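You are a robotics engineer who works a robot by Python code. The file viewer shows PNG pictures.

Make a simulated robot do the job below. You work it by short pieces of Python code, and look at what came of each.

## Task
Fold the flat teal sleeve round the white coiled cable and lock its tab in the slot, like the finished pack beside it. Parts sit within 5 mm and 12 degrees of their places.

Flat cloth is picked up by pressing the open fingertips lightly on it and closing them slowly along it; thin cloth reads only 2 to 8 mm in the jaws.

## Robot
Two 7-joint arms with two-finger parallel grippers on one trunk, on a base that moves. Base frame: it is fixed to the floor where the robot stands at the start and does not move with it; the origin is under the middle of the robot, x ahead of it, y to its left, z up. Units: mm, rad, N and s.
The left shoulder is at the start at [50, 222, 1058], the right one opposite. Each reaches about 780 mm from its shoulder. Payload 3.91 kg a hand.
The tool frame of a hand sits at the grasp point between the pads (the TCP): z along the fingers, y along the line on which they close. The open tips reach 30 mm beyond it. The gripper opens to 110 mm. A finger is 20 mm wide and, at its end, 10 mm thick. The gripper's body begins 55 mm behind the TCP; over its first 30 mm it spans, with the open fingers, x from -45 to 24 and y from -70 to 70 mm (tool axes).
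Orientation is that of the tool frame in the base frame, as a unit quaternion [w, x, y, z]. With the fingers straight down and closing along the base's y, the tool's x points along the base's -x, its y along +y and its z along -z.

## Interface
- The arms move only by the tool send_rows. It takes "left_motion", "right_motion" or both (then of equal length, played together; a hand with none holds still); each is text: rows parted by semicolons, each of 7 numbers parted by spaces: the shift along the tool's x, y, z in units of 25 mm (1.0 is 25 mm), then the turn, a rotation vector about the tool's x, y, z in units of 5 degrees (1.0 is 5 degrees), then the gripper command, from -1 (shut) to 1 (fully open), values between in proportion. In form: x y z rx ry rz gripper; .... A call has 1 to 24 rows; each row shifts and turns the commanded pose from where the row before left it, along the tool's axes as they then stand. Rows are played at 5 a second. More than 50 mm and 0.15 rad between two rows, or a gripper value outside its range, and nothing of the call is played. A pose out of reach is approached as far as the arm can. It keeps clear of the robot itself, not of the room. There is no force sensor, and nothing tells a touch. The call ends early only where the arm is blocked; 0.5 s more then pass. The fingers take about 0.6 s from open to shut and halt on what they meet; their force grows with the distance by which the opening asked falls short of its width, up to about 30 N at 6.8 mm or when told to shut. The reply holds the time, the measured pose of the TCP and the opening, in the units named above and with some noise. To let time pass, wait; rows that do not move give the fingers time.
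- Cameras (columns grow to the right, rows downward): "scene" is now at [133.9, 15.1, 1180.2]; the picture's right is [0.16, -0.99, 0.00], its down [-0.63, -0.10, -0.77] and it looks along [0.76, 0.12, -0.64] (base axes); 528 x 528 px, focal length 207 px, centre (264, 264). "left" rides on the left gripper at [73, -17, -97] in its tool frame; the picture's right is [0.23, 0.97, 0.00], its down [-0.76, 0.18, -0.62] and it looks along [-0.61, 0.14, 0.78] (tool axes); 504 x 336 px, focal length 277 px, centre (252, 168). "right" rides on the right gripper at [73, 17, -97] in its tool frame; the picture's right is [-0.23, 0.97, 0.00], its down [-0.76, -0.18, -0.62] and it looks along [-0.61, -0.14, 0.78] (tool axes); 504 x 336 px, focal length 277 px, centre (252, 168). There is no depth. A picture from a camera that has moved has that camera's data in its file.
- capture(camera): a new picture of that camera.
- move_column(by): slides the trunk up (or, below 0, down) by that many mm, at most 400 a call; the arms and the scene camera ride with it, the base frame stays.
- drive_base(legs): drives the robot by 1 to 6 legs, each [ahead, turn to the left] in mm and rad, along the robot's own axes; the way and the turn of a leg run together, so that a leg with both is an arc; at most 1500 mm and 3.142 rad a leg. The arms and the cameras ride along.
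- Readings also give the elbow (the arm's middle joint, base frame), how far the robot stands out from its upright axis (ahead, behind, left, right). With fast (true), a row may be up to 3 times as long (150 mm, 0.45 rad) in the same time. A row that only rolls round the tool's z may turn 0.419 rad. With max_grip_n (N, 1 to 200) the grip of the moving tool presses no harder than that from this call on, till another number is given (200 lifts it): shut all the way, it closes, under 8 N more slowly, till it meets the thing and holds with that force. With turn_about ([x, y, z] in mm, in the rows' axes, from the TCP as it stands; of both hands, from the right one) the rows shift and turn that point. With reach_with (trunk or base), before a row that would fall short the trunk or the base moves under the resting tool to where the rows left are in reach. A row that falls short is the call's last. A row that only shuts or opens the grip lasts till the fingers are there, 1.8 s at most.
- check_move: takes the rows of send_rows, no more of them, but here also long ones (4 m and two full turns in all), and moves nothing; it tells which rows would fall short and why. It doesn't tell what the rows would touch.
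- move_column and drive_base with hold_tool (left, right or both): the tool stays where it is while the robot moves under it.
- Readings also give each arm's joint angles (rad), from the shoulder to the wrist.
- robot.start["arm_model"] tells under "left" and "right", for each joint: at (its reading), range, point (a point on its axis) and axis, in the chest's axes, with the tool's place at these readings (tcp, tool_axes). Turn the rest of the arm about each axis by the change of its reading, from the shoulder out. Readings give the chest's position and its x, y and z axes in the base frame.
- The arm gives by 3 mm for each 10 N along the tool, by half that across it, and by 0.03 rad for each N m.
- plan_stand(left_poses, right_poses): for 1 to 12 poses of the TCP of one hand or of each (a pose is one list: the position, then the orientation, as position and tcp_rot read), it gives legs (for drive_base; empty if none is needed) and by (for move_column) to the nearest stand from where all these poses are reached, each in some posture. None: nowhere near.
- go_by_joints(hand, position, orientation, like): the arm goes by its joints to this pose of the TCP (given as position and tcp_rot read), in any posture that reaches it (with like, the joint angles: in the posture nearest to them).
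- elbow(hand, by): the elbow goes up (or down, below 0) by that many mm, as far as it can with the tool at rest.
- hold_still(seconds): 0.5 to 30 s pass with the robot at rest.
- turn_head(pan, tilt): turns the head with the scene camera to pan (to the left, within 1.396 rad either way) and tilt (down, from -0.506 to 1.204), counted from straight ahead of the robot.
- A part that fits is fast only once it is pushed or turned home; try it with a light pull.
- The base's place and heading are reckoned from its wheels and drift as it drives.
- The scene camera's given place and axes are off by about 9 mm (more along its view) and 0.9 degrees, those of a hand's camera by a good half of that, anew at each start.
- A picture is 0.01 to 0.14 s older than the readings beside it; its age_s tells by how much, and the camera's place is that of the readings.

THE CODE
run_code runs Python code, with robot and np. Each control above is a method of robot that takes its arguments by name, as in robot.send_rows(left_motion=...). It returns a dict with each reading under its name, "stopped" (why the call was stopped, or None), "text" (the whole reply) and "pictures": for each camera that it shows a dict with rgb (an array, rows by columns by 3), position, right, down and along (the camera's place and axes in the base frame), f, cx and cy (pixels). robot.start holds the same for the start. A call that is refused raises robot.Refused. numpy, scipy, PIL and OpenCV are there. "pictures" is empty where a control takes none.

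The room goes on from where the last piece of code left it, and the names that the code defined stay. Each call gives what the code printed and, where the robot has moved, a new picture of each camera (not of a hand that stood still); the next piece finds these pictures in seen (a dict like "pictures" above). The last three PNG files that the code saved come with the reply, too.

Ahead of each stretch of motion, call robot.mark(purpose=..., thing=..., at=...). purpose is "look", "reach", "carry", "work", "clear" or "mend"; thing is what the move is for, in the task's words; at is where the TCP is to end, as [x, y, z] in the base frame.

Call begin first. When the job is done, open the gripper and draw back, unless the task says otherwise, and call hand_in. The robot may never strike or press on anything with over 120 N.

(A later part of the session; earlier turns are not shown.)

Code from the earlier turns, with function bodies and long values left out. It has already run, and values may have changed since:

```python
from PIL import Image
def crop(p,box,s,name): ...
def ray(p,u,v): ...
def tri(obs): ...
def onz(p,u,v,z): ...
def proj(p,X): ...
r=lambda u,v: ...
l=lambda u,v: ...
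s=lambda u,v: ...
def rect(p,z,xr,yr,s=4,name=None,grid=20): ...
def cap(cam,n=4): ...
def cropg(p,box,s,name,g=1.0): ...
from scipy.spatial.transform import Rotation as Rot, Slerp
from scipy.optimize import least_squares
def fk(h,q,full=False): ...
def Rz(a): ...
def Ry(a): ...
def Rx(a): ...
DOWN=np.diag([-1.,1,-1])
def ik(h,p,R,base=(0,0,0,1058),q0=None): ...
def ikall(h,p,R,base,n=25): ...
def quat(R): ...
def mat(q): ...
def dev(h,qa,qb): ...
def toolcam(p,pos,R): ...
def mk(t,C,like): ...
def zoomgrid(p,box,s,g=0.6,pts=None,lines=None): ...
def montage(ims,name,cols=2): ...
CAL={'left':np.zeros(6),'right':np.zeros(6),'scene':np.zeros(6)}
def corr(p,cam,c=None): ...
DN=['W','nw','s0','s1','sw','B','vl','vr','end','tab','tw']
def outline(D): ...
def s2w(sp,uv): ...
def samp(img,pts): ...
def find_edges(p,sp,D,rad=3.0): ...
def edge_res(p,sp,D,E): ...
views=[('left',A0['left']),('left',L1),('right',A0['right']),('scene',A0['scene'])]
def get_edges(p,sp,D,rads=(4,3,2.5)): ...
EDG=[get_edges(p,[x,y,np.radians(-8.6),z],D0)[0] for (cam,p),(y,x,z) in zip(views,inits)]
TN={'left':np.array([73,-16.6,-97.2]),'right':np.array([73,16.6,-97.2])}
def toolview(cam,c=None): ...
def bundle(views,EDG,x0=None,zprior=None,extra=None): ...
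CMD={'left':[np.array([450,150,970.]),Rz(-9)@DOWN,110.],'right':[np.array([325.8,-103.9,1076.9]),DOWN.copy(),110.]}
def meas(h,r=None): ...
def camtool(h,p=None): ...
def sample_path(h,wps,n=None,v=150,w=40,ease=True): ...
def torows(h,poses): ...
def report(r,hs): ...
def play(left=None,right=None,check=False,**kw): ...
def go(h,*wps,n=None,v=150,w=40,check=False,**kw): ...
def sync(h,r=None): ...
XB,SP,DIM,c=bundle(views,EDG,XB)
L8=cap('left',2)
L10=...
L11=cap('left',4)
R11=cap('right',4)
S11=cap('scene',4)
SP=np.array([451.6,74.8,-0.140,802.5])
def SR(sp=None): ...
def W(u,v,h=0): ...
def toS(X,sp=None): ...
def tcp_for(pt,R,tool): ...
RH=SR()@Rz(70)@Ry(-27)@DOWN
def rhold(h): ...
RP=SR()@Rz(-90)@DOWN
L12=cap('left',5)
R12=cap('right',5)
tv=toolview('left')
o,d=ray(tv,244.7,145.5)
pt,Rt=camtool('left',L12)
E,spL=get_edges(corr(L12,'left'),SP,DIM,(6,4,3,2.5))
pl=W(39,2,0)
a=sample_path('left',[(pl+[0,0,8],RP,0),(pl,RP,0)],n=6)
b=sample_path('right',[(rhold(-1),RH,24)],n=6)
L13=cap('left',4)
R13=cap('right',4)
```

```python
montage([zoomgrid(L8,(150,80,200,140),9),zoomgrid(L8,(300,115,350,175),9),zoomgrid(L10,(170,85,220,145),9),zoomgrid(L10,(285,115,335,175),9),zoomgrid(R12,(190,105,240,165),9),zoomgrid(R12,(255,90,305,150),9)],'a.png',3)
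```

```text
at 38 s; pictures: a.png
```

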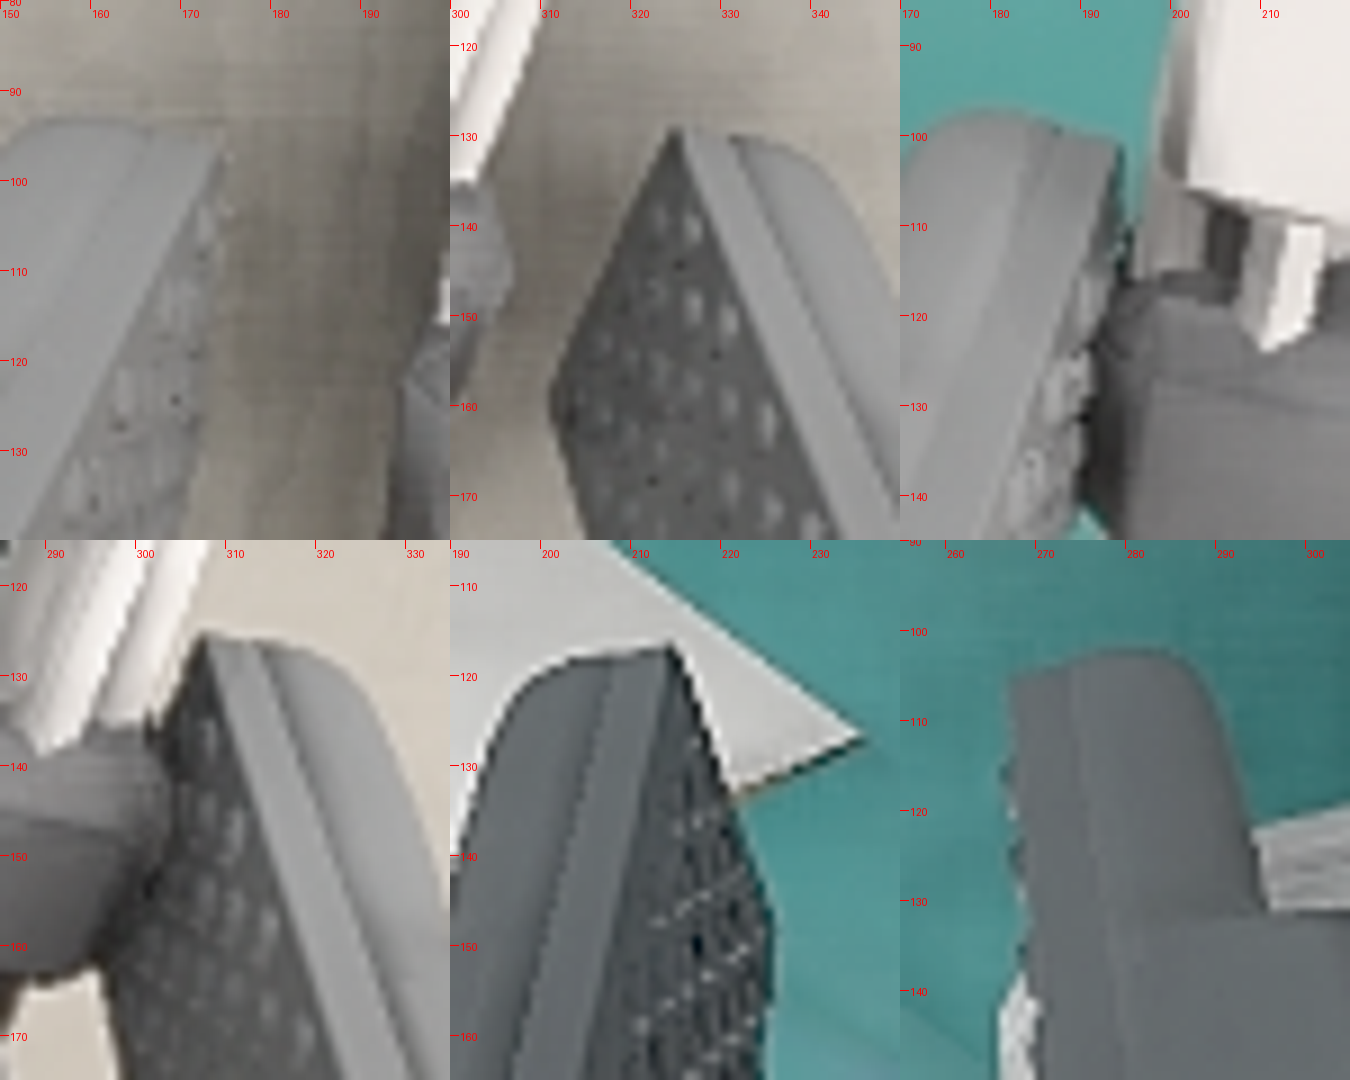

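```python
FOBS=[('left',110,1,-1,132.4,87.2),('left',110,-1,-1,133.6,123.2),('left',110,1,1,358.7,136.3),('left',110,-1,1,342.5,165.3),
('right',110,1,-1,134.3,133.5),('right',110,-1,-1,151.2,163.3),('right',110,1,1,359.8,85.2),('right',110,-1,1,359.3,122.7),
('left',72.3,1,-1,175,94.8),('left',72.3,1,1,325.3,128.6),('left',72.3,-1,1,310.8,159.5),('left',53.7,1,-1,194.8,100.3),('left',53.7,1,1,307.7,125.2),
('right',23.9,1,-1,214.6,116.2),('right',23.9,1,1,266.6,105.3),('right',23.9,-1,-1,226,147)]
V2=[(c_,p,E,0) for (c_,p),E in zip(views,EDG)]
for cam,p in (('left',L11),('right',R11),('scene',S11),('left',L12),('right',R12),('left',L13),('right',R13)):
    E,sp=get_edges(corr(p,cam),SP,DIM,(5,4,3,2.5));e=edge_res(corr(p,cam),sp,DIM,E);E=[x for x,y in zip(E,e) if abs(y)<1.6];V2.append((cam,p,E,1))
def bundle2(V,x0=None):
    n=len(V)
    def unpack(x): return [x[:4],np.r_[x[4:7],x[3]]],x[7:18],{'left':x[18:24],'right':x[24:30],'scene':x[30:36]},x[36:39],x[39:].reshape(n,6)
    def f(x):
        sps,D,c,fg,dv=unpack(x);res=[]
        for (cam,p,E,g),d in zip(V,dv):
            e=edge_res(corr(p,cam,c[cam]+d),sps[g],D,E)/0.4
            res.append(np.sign(e)*np.sqrt(2*(np.sqrt(1+e*e)-1))*0.3);res.append(d/np.array([.8,.8,.8,.003,.003,.003]))
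        tvs={cam:toolview(cam,c[cam]) for cam in ('left','right')}
        for cam,w,sx,sy,u,v in FOBS: res.append((proj(tvs[cam],[sx*fg[0],sy*(w/2+fg[1]),fg[2]])-[u,v])/0.5)
        for cam in ('left','right'): res.append(c[cam]/np.array([3,3,4,.006,.006,.006]))
        res.append(c['scene']/np.array([5,5,8,.01,.01,.01]));res.append((fg-[10,0.5,30])/np.array([1,2,2]));res.append((D-DIM)/5)
        return np.concatenate(res)
    x0=np.r_[XB[:4],SP[:3],DIM,CAL['left'],CAL['right'],CAL['scene'],10,.8,29,np.zeros(6*n)]
    s_=least_squares(f,x0,x_scale='jac',max_nfev=15);sd=np.sqrt(np.diag(np.linalg.inv(s_.jac.T@s_.jac)))
    sps,D,c,fg,dv=unpack(s_.x)
    print('sp',np.round(sps,3),np.round(sd[:7],3),'cost',round(s_.cost,1));print(dict(zip(DN,np.round(D,1).tolist())))
    for k in c:print(k,np.round(c[k][:3],1),np.round(np.degrees(c[k][3:]),2))
    print('finger',np.round(fg,1),np.round(sd[36:39],1));print(np.round(dv[:,:3],1).tolist())
    return sps,D,c,fg,dv
sps,D2,c2,FG,dv=bundle2(V2)
```

```text
sp [[ 4.53297e+02  7.28420e+01 -1.45000e-01  8.00748e+02]
 [ 4.51929e+02  7.51770e+01 -1.41000e-01  8.00748e+02]] [0.636 0.641 0.002 1.19  0.436 0.468 0.002] cost 55.8
{'W': 50.1, 'nw': 26.9, 's0': 6.4, 's1': 11.3, 'sw': 20.7, 'B': 76.4, 'vl': 66.1, 'vr': -111.5, 'end': 200.5, 'tab': 210.0, 'tw': 16.0}
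left [ 0.5 -0.4  6. ] [ 0.22  0.42 -0.3 ]
right [3.4 1.  5.8] [ 0.35  0.18 -0.05]
scene [ 5.4 -5.1  2.2] [-0.17 -0.03 -0.16]
finger [ 9.7  1.1 29.3] [0.1 0.2 1.3]
[[0.3, 0.1, 0.2], [-0.0, -0.1, -0.4], [0.1, -0.0, -0.2], [0.1, -0.1, 0.1], [-0.1, 0.3, 0.3], [0.2, -0.5, -0.5], [-0.1, -0.1, -0.0], [0.1, -0.0, -0.1], [0.3, 0.9, 0.1], [0.1, -1.0, -0.5], [-0.1, 0.5, 0.4], [0.6, 0.3, 1.1]]
at 38 s; pictures: none, as the robot has not moved
```

```python
CAL.update(c2);DIM=D2;SP=np.array([451.9,75.2,-0.141,800.0])   # h=0 is the table, card top at h=1
from scipy.spatial import cKDTree
def boxpts(lo,hi,st=8):
    g=[np.linspace(a,b,max(2,int((b-a)/st)+1)) for a,b in zip(lo,hi)];return np.stack(np.meshgrid(*g,indexing='ij'),-1).reshape(-1,3)
def handpts(h,p,R,w):
    th=np.linspace(0,2*np.pi,24,endpoint=False)
    cyl=np.array([[45*np.cos(t),45*np.sin(t),z] for t in th for z in np.arange(-235,-105,10)])
    parts={'body':boxpts([-45,-70,-110],[24,70,-55]),'wrist':cyl,'cam':boxpts(TN[h]+[-15,-24,-35],TN[h]+[28,24,12]),
      'fing':np.vstack([boxpts([-10,w/2,-55],[10,w/2+15,12],5),boxpts([-10,w/2,12],[10,w/2+10,30],5),boxpts([-10,-w/2-15,-55],[10,-w/2,12],5),boxpts([-10,-w/2-10,12],[10,-w/2,30],5)])}
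    return {k:p+v@R.T for k,v in parts.items()}
def clear(lp,rp=None):
    rp=rp or CMD['right'];A=handpts('left',*lp);B=handpts('right',*rp);t=cKDTree(np.vstack(list(B.values())))
    return {k:(round(float(t.query(v)[0].min())),round(float(v[:,2].min()-800))) for k,v in A.items()}
def pitchR(a): return SR()@Ry(a)@DOWN   # a>0: hand leans away from the robot
print(np.round(pitchR(30)[:,2],2))
for a in (0,20,45):
    R=pitchR(a);print(a,clear([tcp_for(W(-17,0,0),R,[0,0,30]),R,110]))
for yaw in (-90,-60,-30): print(yaw,clear([W(20,0,70),SR()@Rz(yaw)@DOWN,80]))
R=pitchR(-45);print(clear([tcp_for(W(140,0,70),R,[0,0,30]),R,100]))
print({k:np.round(toS(v).min(0)).tolist()+np.round(toS(v).max(0)).tolist() for k,v in handpts('right',*CMD['right']).items()})
```

```text
[-0.5   0.07 -0.87]
0 {'body': (2, 85), 'wrist': (30, 145), 'cam': (65, 115), 'fing': (10, 0)}
20 {'body': (2, 64), 'wrist': (40, 121), 'cam': (32, 128), 'fing': (14, -3)}
45 {'body': (10, 28), 'wrist': (45, 71), 'cam': (35, 122), 'fing': (4, -7)}
-90 {'body': (22, 125), 'wrist': (57, 185), 'cam': (127, 155), 'fing': (48, 40)}
-60 {'body': (1, 125), 'wrist': (57, 185), 'cam': (106, 155), 'fing': (24, 40)}
-30 {'body': (3, 125), 'wrist': (57, 185), 'cam': (77, 155), 'fing': (10, 40)}
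{'body': (18, 113), 'wrist': (51, 141), 'cam': (18, 80), 'fing': (28, 63)}
{'body': [-42.0, -187.0, 71.0, 119.0, -58.0, 151.0], 'wrist': [-33.0, -236.0, 115.0, 75.0, -105.0, 263.0], 'cam': [-41.0, -239.0, 63.0, 24.0, -167.0, 124.0], 'fing': [11.0, -137.0, 2.0, 79.0, -67.0, 86.0]}
at 38 s; pictures: none, as the robot has not moved
```

```python
cropg(cap('scene',4),(150,200,370,350),6,'a.png',0.7)
for yaw,lean in ((70,35),(70,40),(74,38)):
    R=SR()@Rz(yaw)@Ry(-lean)@DOWN;rp=[tcp_for(W(50,-91,0),R,[10,0,30]),R,24]
    print(yaw,lean,{k:np.round(toS(v).min(0)).tolist()+np.round(toS(v).max(0)).tolist() for k,v in handpts('right',*rp).items()})
    for a in (0,20,45,-45):
        Q=pitchR(a);print('  ',a,clear([tcp_for(W(-17,0,0) if a>=0 else W(140,0,70),Q,[0,0,30]),Q,110],rp))
p=corr(R11,'right');print([np.round(toS(onz(p,u,v,z))) for u,v,z in ((295,67,828),(292,125,828),(214,68,828),(303,62,801))])
```

```text
70 35 {'body': [-47.0, -201.0, 62.0, 115.0, -71.0, 146.0], 'wrist': [-43.0, -264.0, 99.0, 68.0, -124.0, 249.0], 'cam': [-45.0, -251.0, 42.0, 21.0, -176.0, 105.0], 'fing': [8.0, -146.0, 0.0, 77.0, -68.0, 81.0]}
   0 {'body': (3, 85), 'wrist': (46, 145), 'cam': (66, 115), 'fing': (14, 0)}
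   20 {'body': (6, 64), 'wrist': (54, 121), 'cam': (42, 128), 'fing': (19, -3)}
   45 {'body': (19, 28), 'wrist': (59, 71), 'cam': (47, 122), 'fing': (7, -7)}
   -45 {'body': (30, 113), 'wrist': (67, 141), 'cam': (30, 80), 'fing': (37, 63)}
70 40 {'body': [-50.0, -210.0, 56.0, 112.0, -79.0, 143.0], 'wrist': [-50.0, -280.0, 89.0, 65.0, -136.0, 238.0], 'cam': [-48.0, -257.0, 30.0, 19.0, -181.0, 93.0], 'fing': [6.0, -152.0, 0.0, 77.0, -69.0, 78.0]}
   0 {'body': (10, 85), 'wrist': (55, 145), 'cam': (69, 115), 'fing': (18, 0)}
   20 {'body': (13, 64), 'wrist': (61, 121), 'cam': (49, 128), 'fing': (22, -3)}
   45 {'body': (20, 28), 'wrist': (67, 71), 'cam': (55, 122), 'fing': (8, -7)}
   -45 {'body': (39, 113), 'wrist': (75, 141), 'cam': (38, 80), 'fing': (45, 63)}
74 38 {'body': [-44.0, -204.0, 58.0, 115.0, -80.0, 144.0], 'wrist': [-37.0, -276.0, 93.0, 72.0, -133.0, 243.0], 'cam': [-36.0, -258.0, 35.0, 27.0, -184.0, 98.0], 'fing': [10.0, -149.0, 0.0, 77.0, -70.0, 79.0]}
   0 {'body': (11, 85), 'wrist': (55, 145), 'cam': (70, 115), 'fing': (19, 0)}
   20 {'body': (14, 64), 'wrist': (60, 121), 'cam': (50, 128), 'fing': (22, -3)}
   45 {'body': (19, 28), 'wrist': (63, 71), 'cam': (55, 122), 'fing': (9, -7)}
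   -45 {'body': (35, 113), 'wrist': (75, 141), 'cam': (40, 80), 'fing': (40, 63)}
[array([  16., -201.,   28.]), array([  96., -215.,   28.]), array([  -4., -299.,   28.]), array([  22., -188.,    1.])]
at 38 s; pictures: a.png
```

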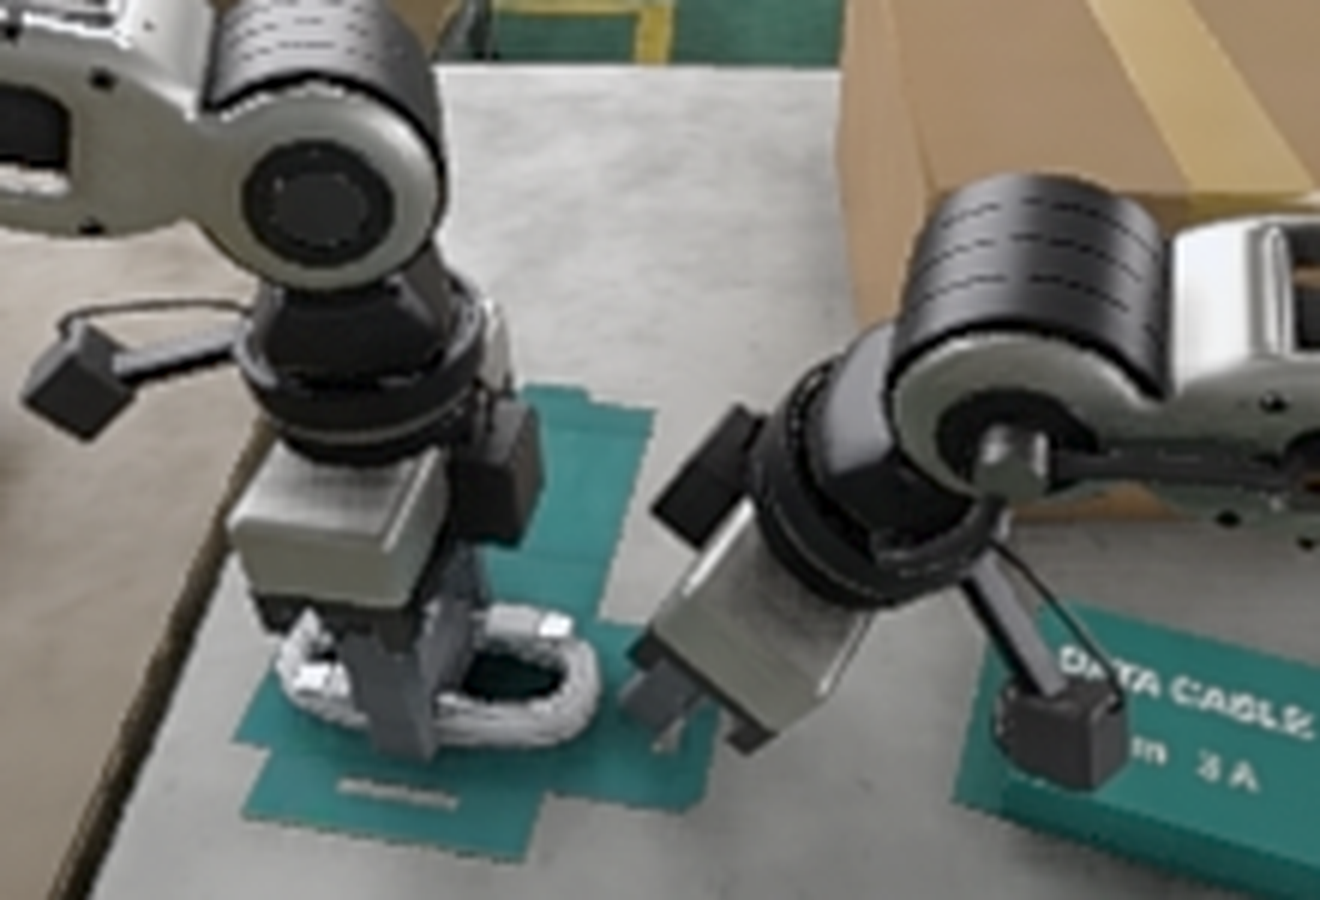

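```python
def handpts(h,p,R,w):
    th=np.linspace(0,2*np.pi,24,endpoint=False)
    cyl=np.array([[42*np.cos(t),42*np.sin(t),z] for t in th for z in np.arange(-235,-105,10)])
    parts={'body':np.vstack([boxpts([-24,-70,-110],[24,70,-55]),boxpts([-47,-28,-125],[-24,28,-70])]),'wrist':cyl,'cam':boxpts(TN[h]+[-10,-18,-28],TN[h]+[25,18,8]),
      'fing':np.vstack([boxpts([-10,w/2,-55],[10,w/2+15,12],5),boxpts([-10,w/2,12],[10,w/2+10,30],5),boxpts([-10,-w/2-15,-55],[10,-w/2,12],5),boxpts([-10,-w/2-10,12],[10,-w/2,30],5)])}
    return {k:p+v@R.T for k,v in parts.items()}
RH=SR()@Rz(70)@Ry(-35)@DOWN
def rhold(h): return tcp_for(W(50,-91,h),RH,[10,0,30])
robot.mark(purpose='clear',thing='white coiled cable',at=[float(x) for x in W(30,2,68)])
p0=CMD['left'][0].copy()
play(left=[[p0,RP,66.]])
robot.mark(purpose='reach',thing='sleeve near wall',at=[float(x) for x in W(-17,0,48)])
a=sample_path('left',[(p0+[0,0,28],RP,70),(W(15,2,72),SR()@Rz(-55)@DOWN,88),(W(-17,0,48),pitchR(0),110)],n=16)
b=sample_path('right',[(rhold(-1.5),RH,24)],n=8)
for i in range(3,16,2): print(clear(a[i],b[min(i,7)]))
play(left=a,right=b,check=True)
```

```text
left at [491.6  70.2 836.8] err [ 1.1 -1.1  0.5] [-0.  -0.2 -0. ] w 65.8 q [1.88, 0.66, -2.04, 1.94, 1.71, -1.23, -0.38]
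{'body': (42, 124), 'wrist': (74, 184), 'cam': (151, 158), 'fing': (63, 39)}
{'body': (46, 127), 'wrist': (80, 187), 'cam': (148, 161), 'fing': (53, 42)}
{'body': (42, 127), 'wrist': (84, 187), 'cam': (139, 161), 'fing': (42, 42)}
{'body': (35, 123), 'wrist': (82, 183), 'cam': (125, 157), 'fing': (30, 38)}
{'body': (32, 116), 'wrist': (79, 176), 'cam': (110, 151), 'fing': (22, 31)}
{'body': (27, 109), 'wrist': (76, 169), 'cam': (98, 143), 'fing': (19, 24)}
{'body': (23, 103), 'wrist': (74, 163), 'cam': (89, 137), 'fing': (17, 18)}
every row is in reach
at 39 s; pictures: scene, left
```

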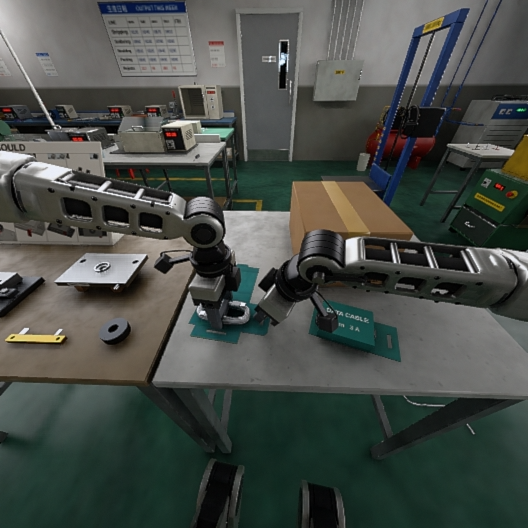

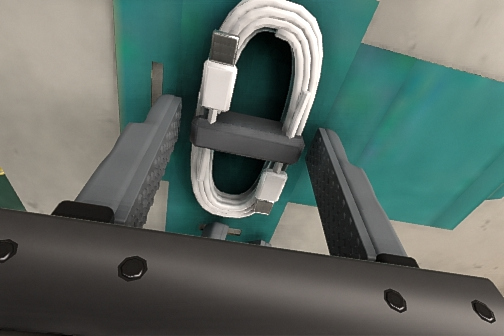

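```python
r_=play(left=a,right=b)
L14=cap('left',5);R14=cap('right',5)
for cam,p in (('left',L14),('right',R14)):
    E,sp=get_edges(corr(p,cam),SP+[0,0,0,.8],DIM,(4,3,2.5));print(cam,len(E),np.round(sp,3),np.round(camtool(cam,p)[0]-CMD[cam][0],1),toS(camtool(cam,p)[0],sp))
def up(p,box=None,s=3,g=0.8,name=None,rot=True):
    a=(255*(p['rgb']/255.)**g).astype(np.uint8);im=Image.fromarray(a)
    if box: im=im.crop(box)
    im=im.resize((int(im.width*s),int(im.height*s)),Image.LANCZOS)
    if rot: im=im.rotate(180)
    if name: im.save(name)
    return im
up(L14,(60,0,450,270),3,1,'a.png');up(R14,(100,0,504,260),3,.8,'b.png')
```

```text
left at [434.9  76.9 848.8] err [-0.2 -0.7  0.8] [ 0.2 -0.2 -0.1] w 110.0 q [2.03, 0.68, -2.15, 2.16, 1.72, -1.15, 1.34]
right at [484.4 -31.2 830.6] err [ 0.  -1.3  1.8] [ 0.  -0.3  0.1] w 24.0 q [1.38, 0.48, -1.59, 1.92, -1.94, 0.94, -2.85]
left 199 [ 4.54232e+02  7.43540e+01 -1.35000e-01  8.01599e+02] [ 1.2 -1.5 -0.9] [-18.048747    -0.66307469  45.55033265]
right 119 [ 4.52023e+02  7.29410e+01 -1.33000e-01  8.01980e+02] [-0.3  0.4  2.5] [ 45.32992106 -97.24832754  29.30868017]
at 43 s; pictures: scene, right, left, a.png, b.png
```

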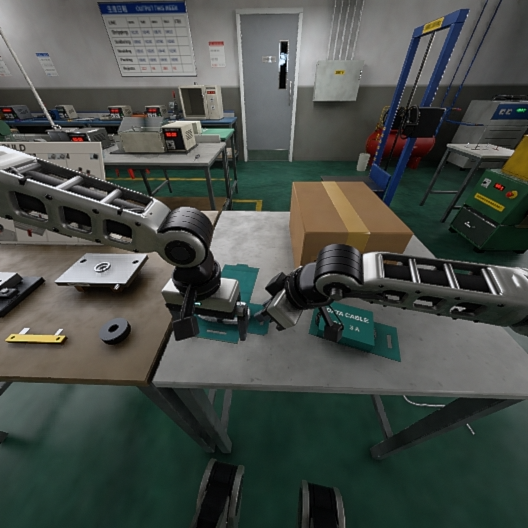

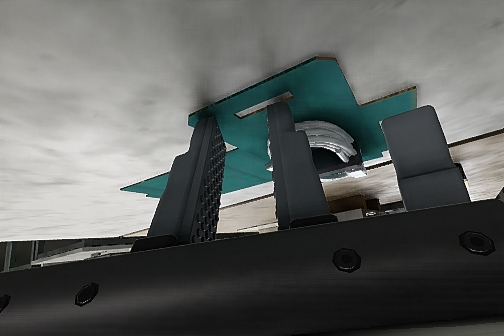

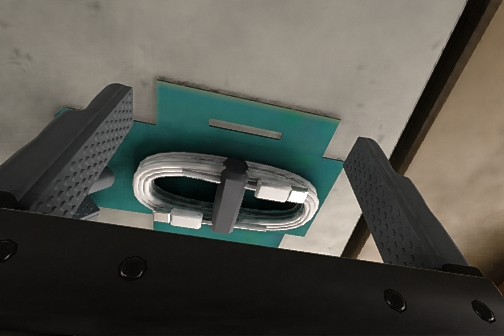

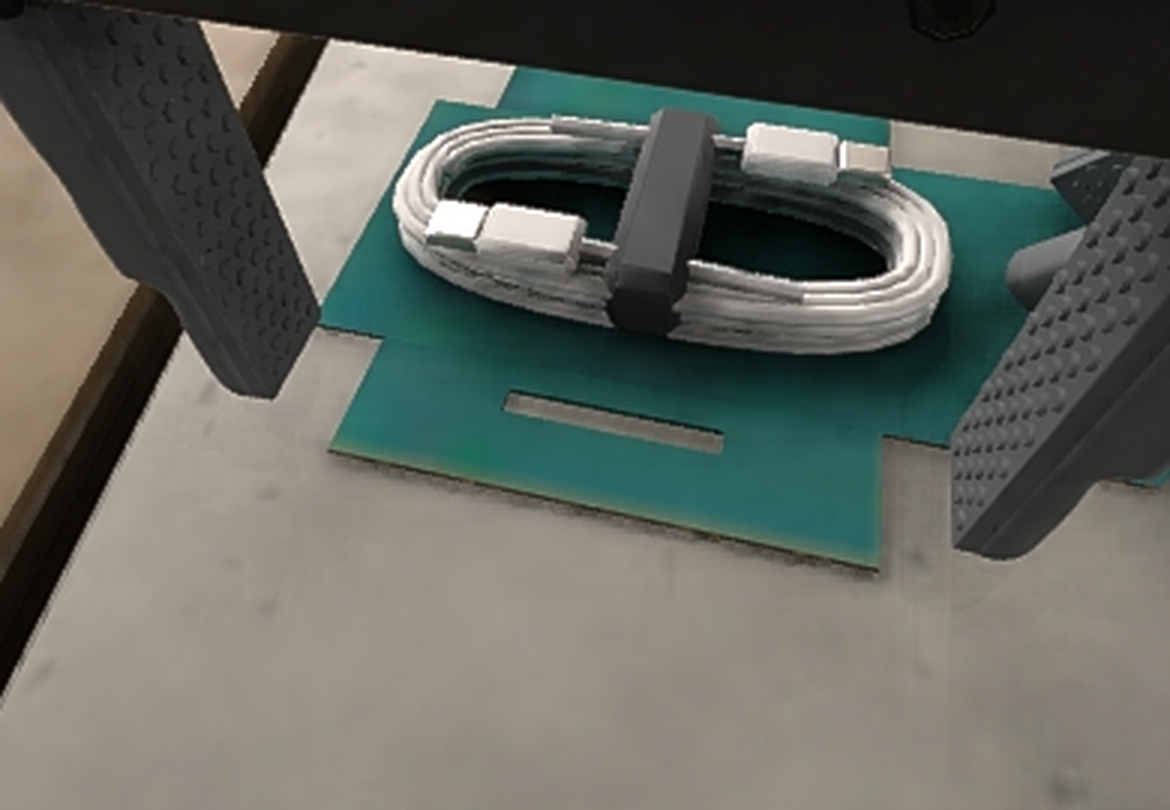

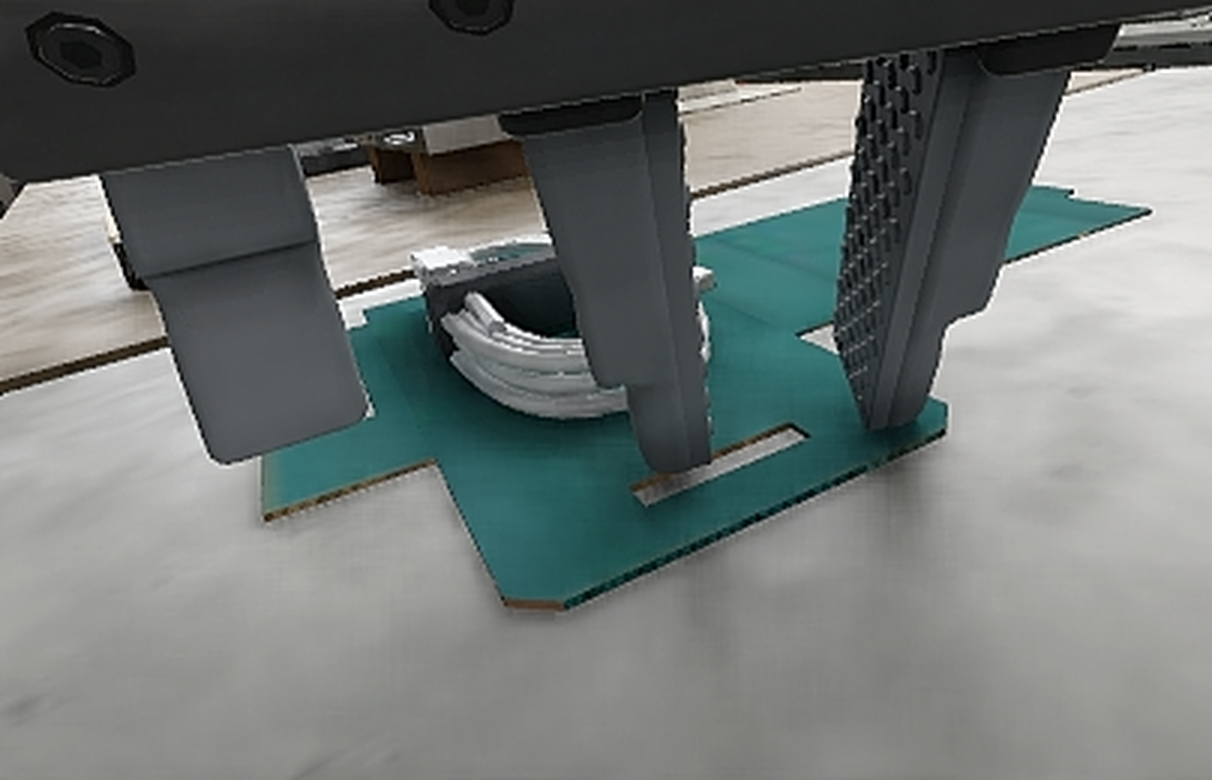

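```python
SP=np.array([452.5,75.2,-0.136,800.0])
pl=CMD['left'][0]+SR()@np.array([1.5,0.7,-18.8])
RN=pitchR(0)
robot.mark(purpose='reach',thing='sleeve near wall',at=[float(x) for x in pl])
r_=go('left',(pl,RN,108),n=5)
L15=cap('left',5);R15=cap('right',5)
def fit6(p,cam,sp=None,rads=(4,3,2.5)):
    E,s_=get_edges(corr(p,cam),SP+[0,0,0,1] if sp is None else sp,DIM,rads);return E,s_
E,sp=fit6(L15,'left');print(len(E),np.round(sp,3),np.round(camtool('left',L15)[0]-CMD['left'][0],1),toS(camtool('left',L15)[0],sp))
up(L15,(60,30,450,270),3,1,'a.png');up(R15,(300,40,504,200),6,.8,'b.png')
```

```text
left at [436.2  76.5 830. ] err [-0.4 -1.6  0.8] [ 0.1 -0.2  0.1] w 109.7 q [1.99, 0.67, -2.17, 2.15, 1.67, -1.12, 1.36]
137 [ 4.52857e+02  7.51250e+01 -1.35000e-01  8.00987e+02] [-0.3 -1.3  0.3] [-16.57439701  -0.57133217  28.55476769]
at 44 s; pictures: scene, left, a.png, b.png
```

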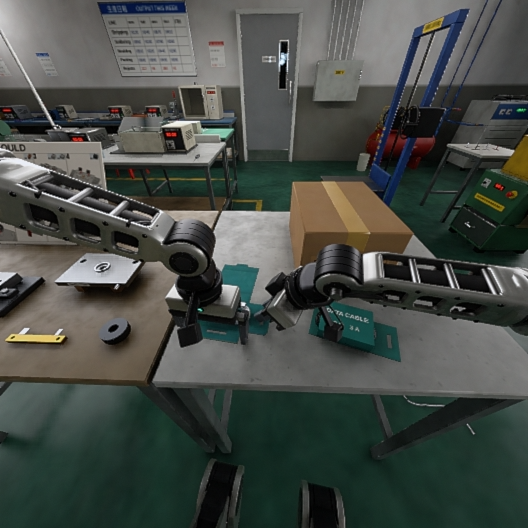

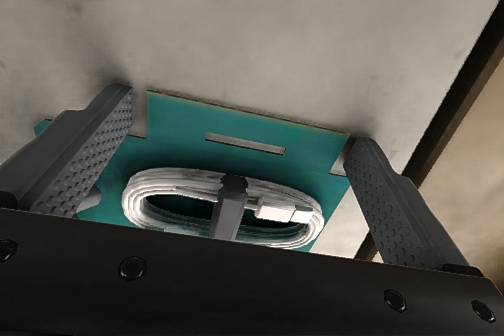

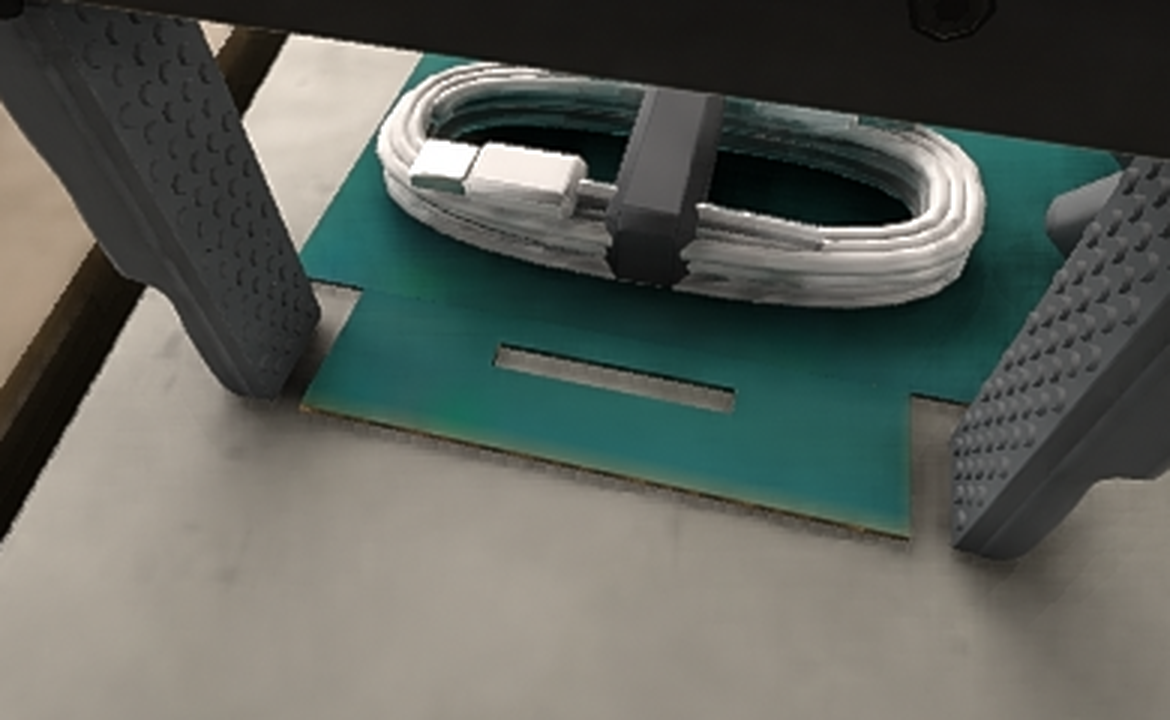

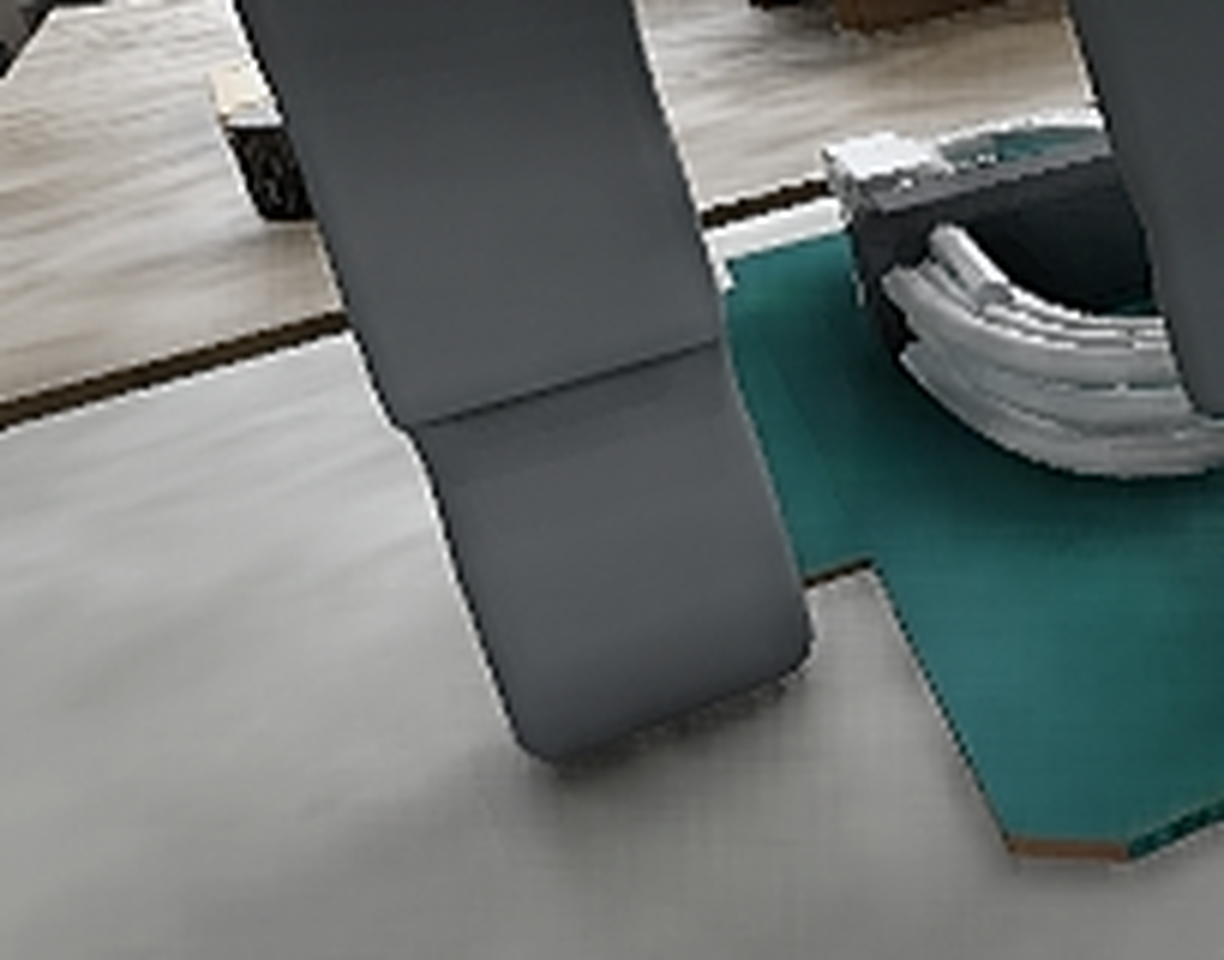

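```python
robot.mark(purpose='work',thing='sleeve near wall',at=[float(x) for x in W(12,0,32)])
pl=CMD['left'][0]+SR()@np.array([0,0.4,-0.8])
r_=play(left=[[pl,RN,110],[pl,RN,104],[pl,RN,92]],max_grip_n=6)
L16=cap('left',4)
E,sp=fit6(L16,'left');print(len(E),np.round(sp,3),np.round(camtool('left',L16)[0]-CMD['left'][0],1),toS(camtool('left',L16)[0],sp))
up(L16,(60,30,450,270),3,1,'a.png')
```

```text
left at [436.   76.9 829.8] err [-0.7 -1.6  1.4] [-0.  -0.1  0.1] w 99.4 q [1.98, 0.67, -2.17, 2.15, 1.67, -1.12, 1.36]
125 [ 4.51689e+02  7.35540e+01 -1.34000e-01  8.01195e+02] [-0.8 -2.3  0.2] [-15.94694123   0.48388593  27.40082373]
at 46 s; pictures: scene, left, a.png
```

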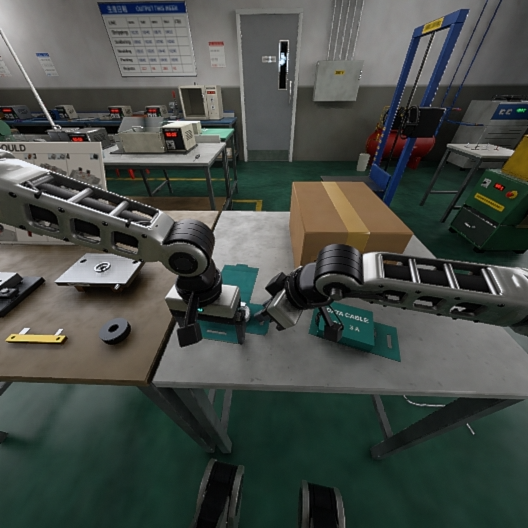

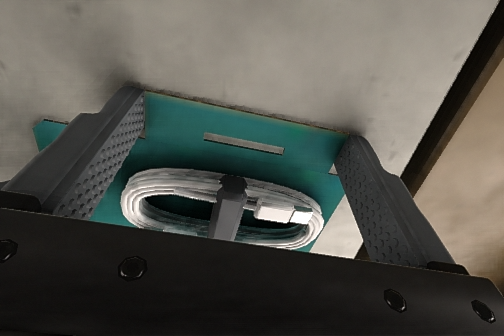

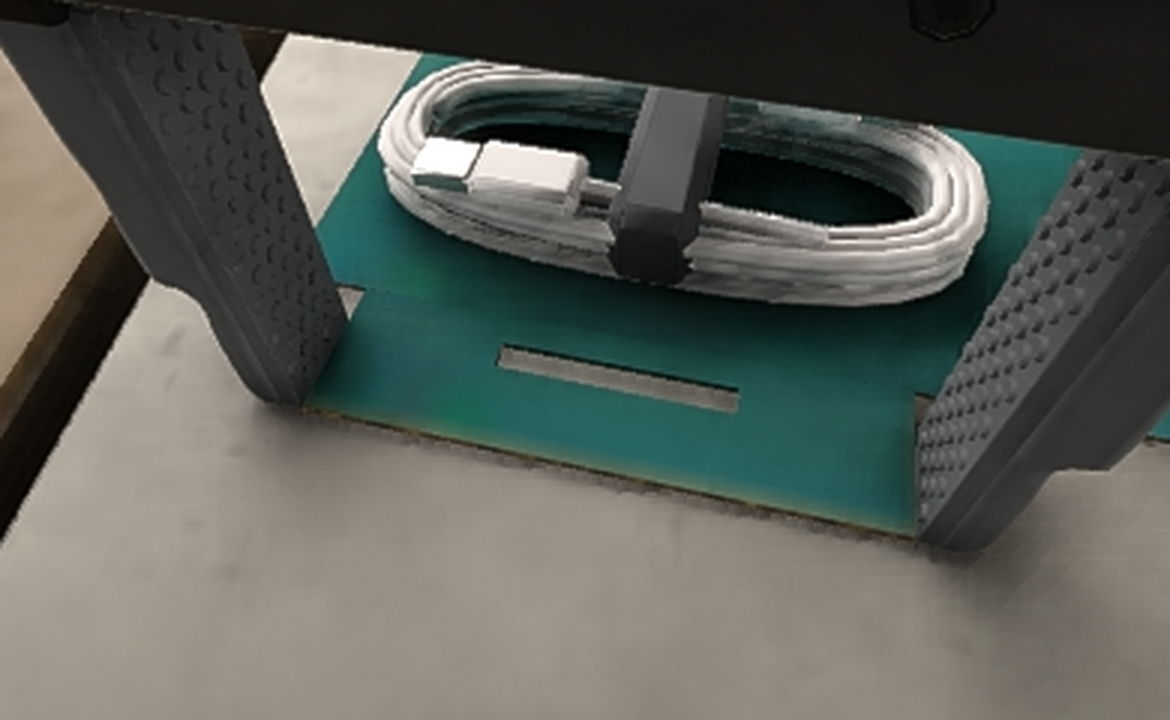

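```python
def swing(start,c,angs,axis=None,dc=None):
    p,R,w=start;axis=SR()[:,1] if axis is None else axis;out=[]
    for i,a in enumerate(angs):
        Q=Rot.from_rotvec(axis*np.radians(a)).as_matrix();d=0 if dc is None else np.array(dc[i])
        out.append([c+Q@(p-c)+d,Q@R,w])
    return out
def eased(a,n):
    t=np.arange(1,n+1)/n;return a*(0.45*t+0.55*(0.5-0.5*np.cos(np.pi*t)))
st=[CMD['left'][0]+[0,0,1.0],RN,92];cN=st[0]+RN@np.array([-16.2,0,28.8])
path=swing(st,cN,eased(50,12))
for x in path[3::2]: print(clear([x[0],x[1],100]))
play(left=path,check=True)
```

```text
{'body': (19, 80), 'wrist': (59, 133), 'cam': (73, 135), 'fing': (28, 1)}
{'body': (23, 73), 'wrist': (62, 120), 'cam': (74, 141), 'fing': (22, 2)}
{'body': (25, 63), 'wrist': (67, 102), 'cam': (67, 143), 'fing': (18, 3)}
{'body': (32, 50), 'wrist': (71, 85), 'cam': (65, 140), 'fing': (15, 4)}
{'body': (32, 41), 'wrist': (75, 73), 'cam': (66, 137), 'fing': (13, 5)}
every row is in reach
at 46 s; pictures: scene
```

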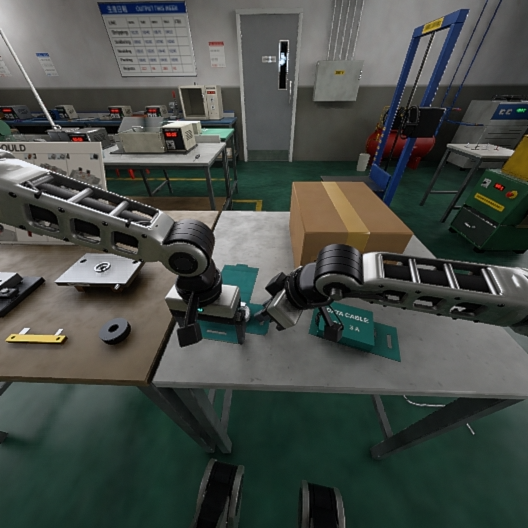

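```python
r_=play(left=path)
L17=cap('left',4);R17=cap('right',4)
up(L17,(60,0,450,270),3,1,'a.png');up(R17,(170,30,470,230),4,.8,'b.png')
```

```text
left at [462.9  74.8 832.4] err [-1.4  0.1  0.9] [-0.1  0.1 -0. ] w 99.4 q [1.66, 0.4, -2.09, 1.29, 2.41, -1.78, 0.73]
at 49 s; pictures: scene, left, a.png, b.png
```

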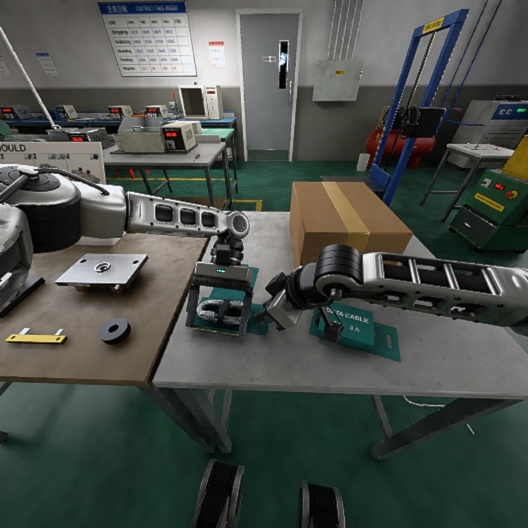

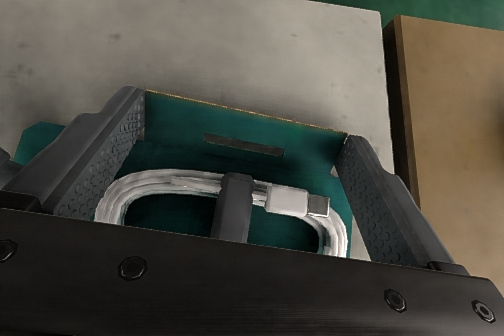

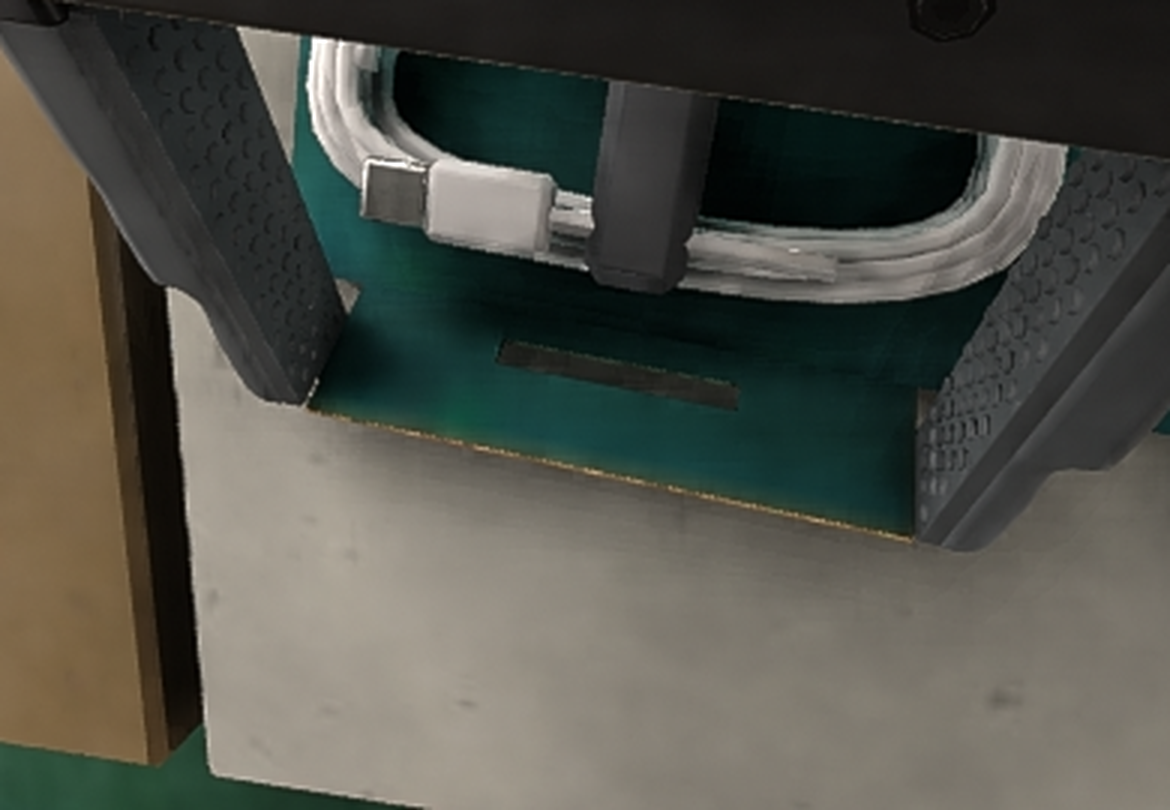

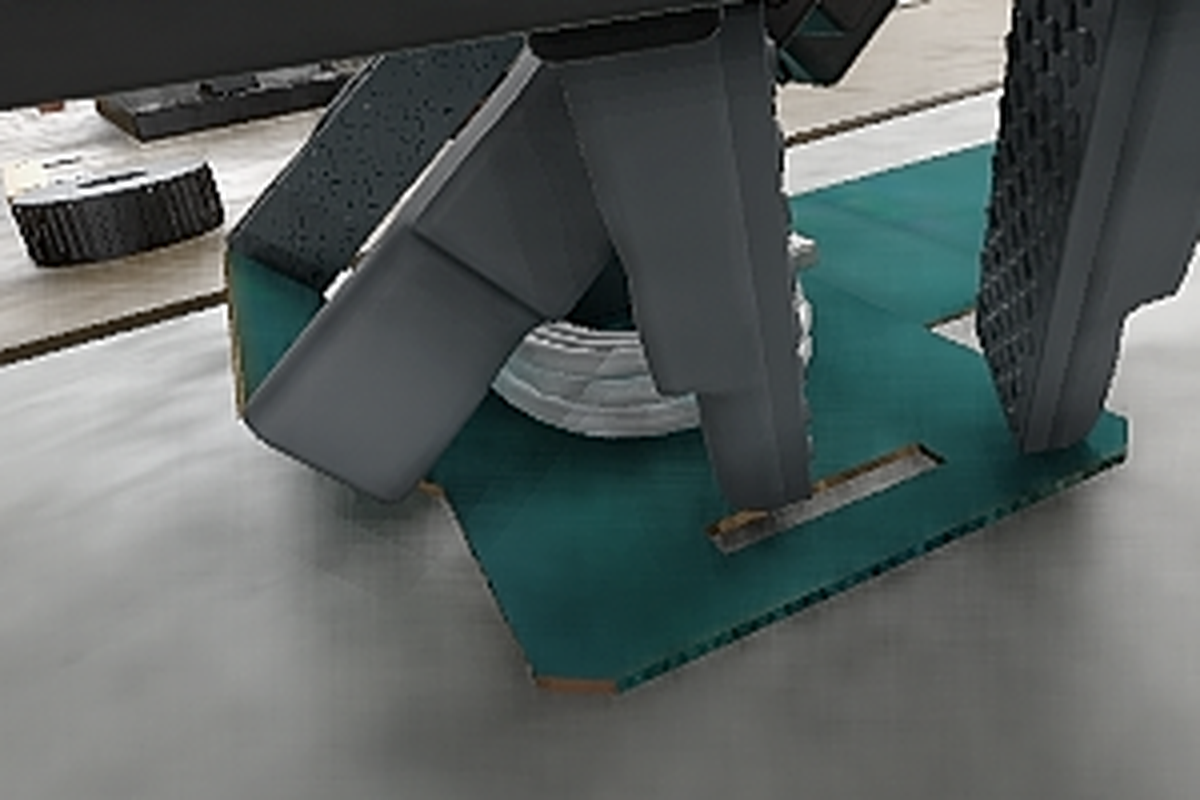

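```python
cS=toS(cN);print(cS)
def Wc(u,v,h): return cN+SR()@np.array([u,v,h])   # relative to the near crease, in the left hand's commanded frame
def lpose(u,h,a,w,v=0.): 
    R=pitchR(a);return (tcp_for(Wc(u,v,h),R,[0,0,29.3]),R,w)
robot.mark(purpose='work',thing='sleeve near wall',at=[float(x) for x in lpose(-9,9.5,-25,108)[0]])
p0=CMD['left']
path=[[p0[0],p0[1],108.]]+[list(lpose(-10.2+1.2*(50-a)/75,12-2.5*(50-a)/75,a,108)) for a in 50-eased(75,14)]
play(left=path,check=True)
r_=play(left=path)
L18=cap('left',4);R18=cap('right',4)
up(L18,(60,0,450,270),3,1,'a.png');up(R18,(170,30,470,230),4,.8,'b.png')
```

```text
[0.10575275 1.10365096 0.6       ]
every row is in reach
left at [433.1  78.9 835.8] err [ 1.5 -0.3 -0.9] [ 0.2 -0.   0.2] w 108.4 q [2.0, 0.69, -2.23, 2.45, 1.03, -1.18, 1.87]
at 52 s; pictures: scene, left, a.png, b.png
```

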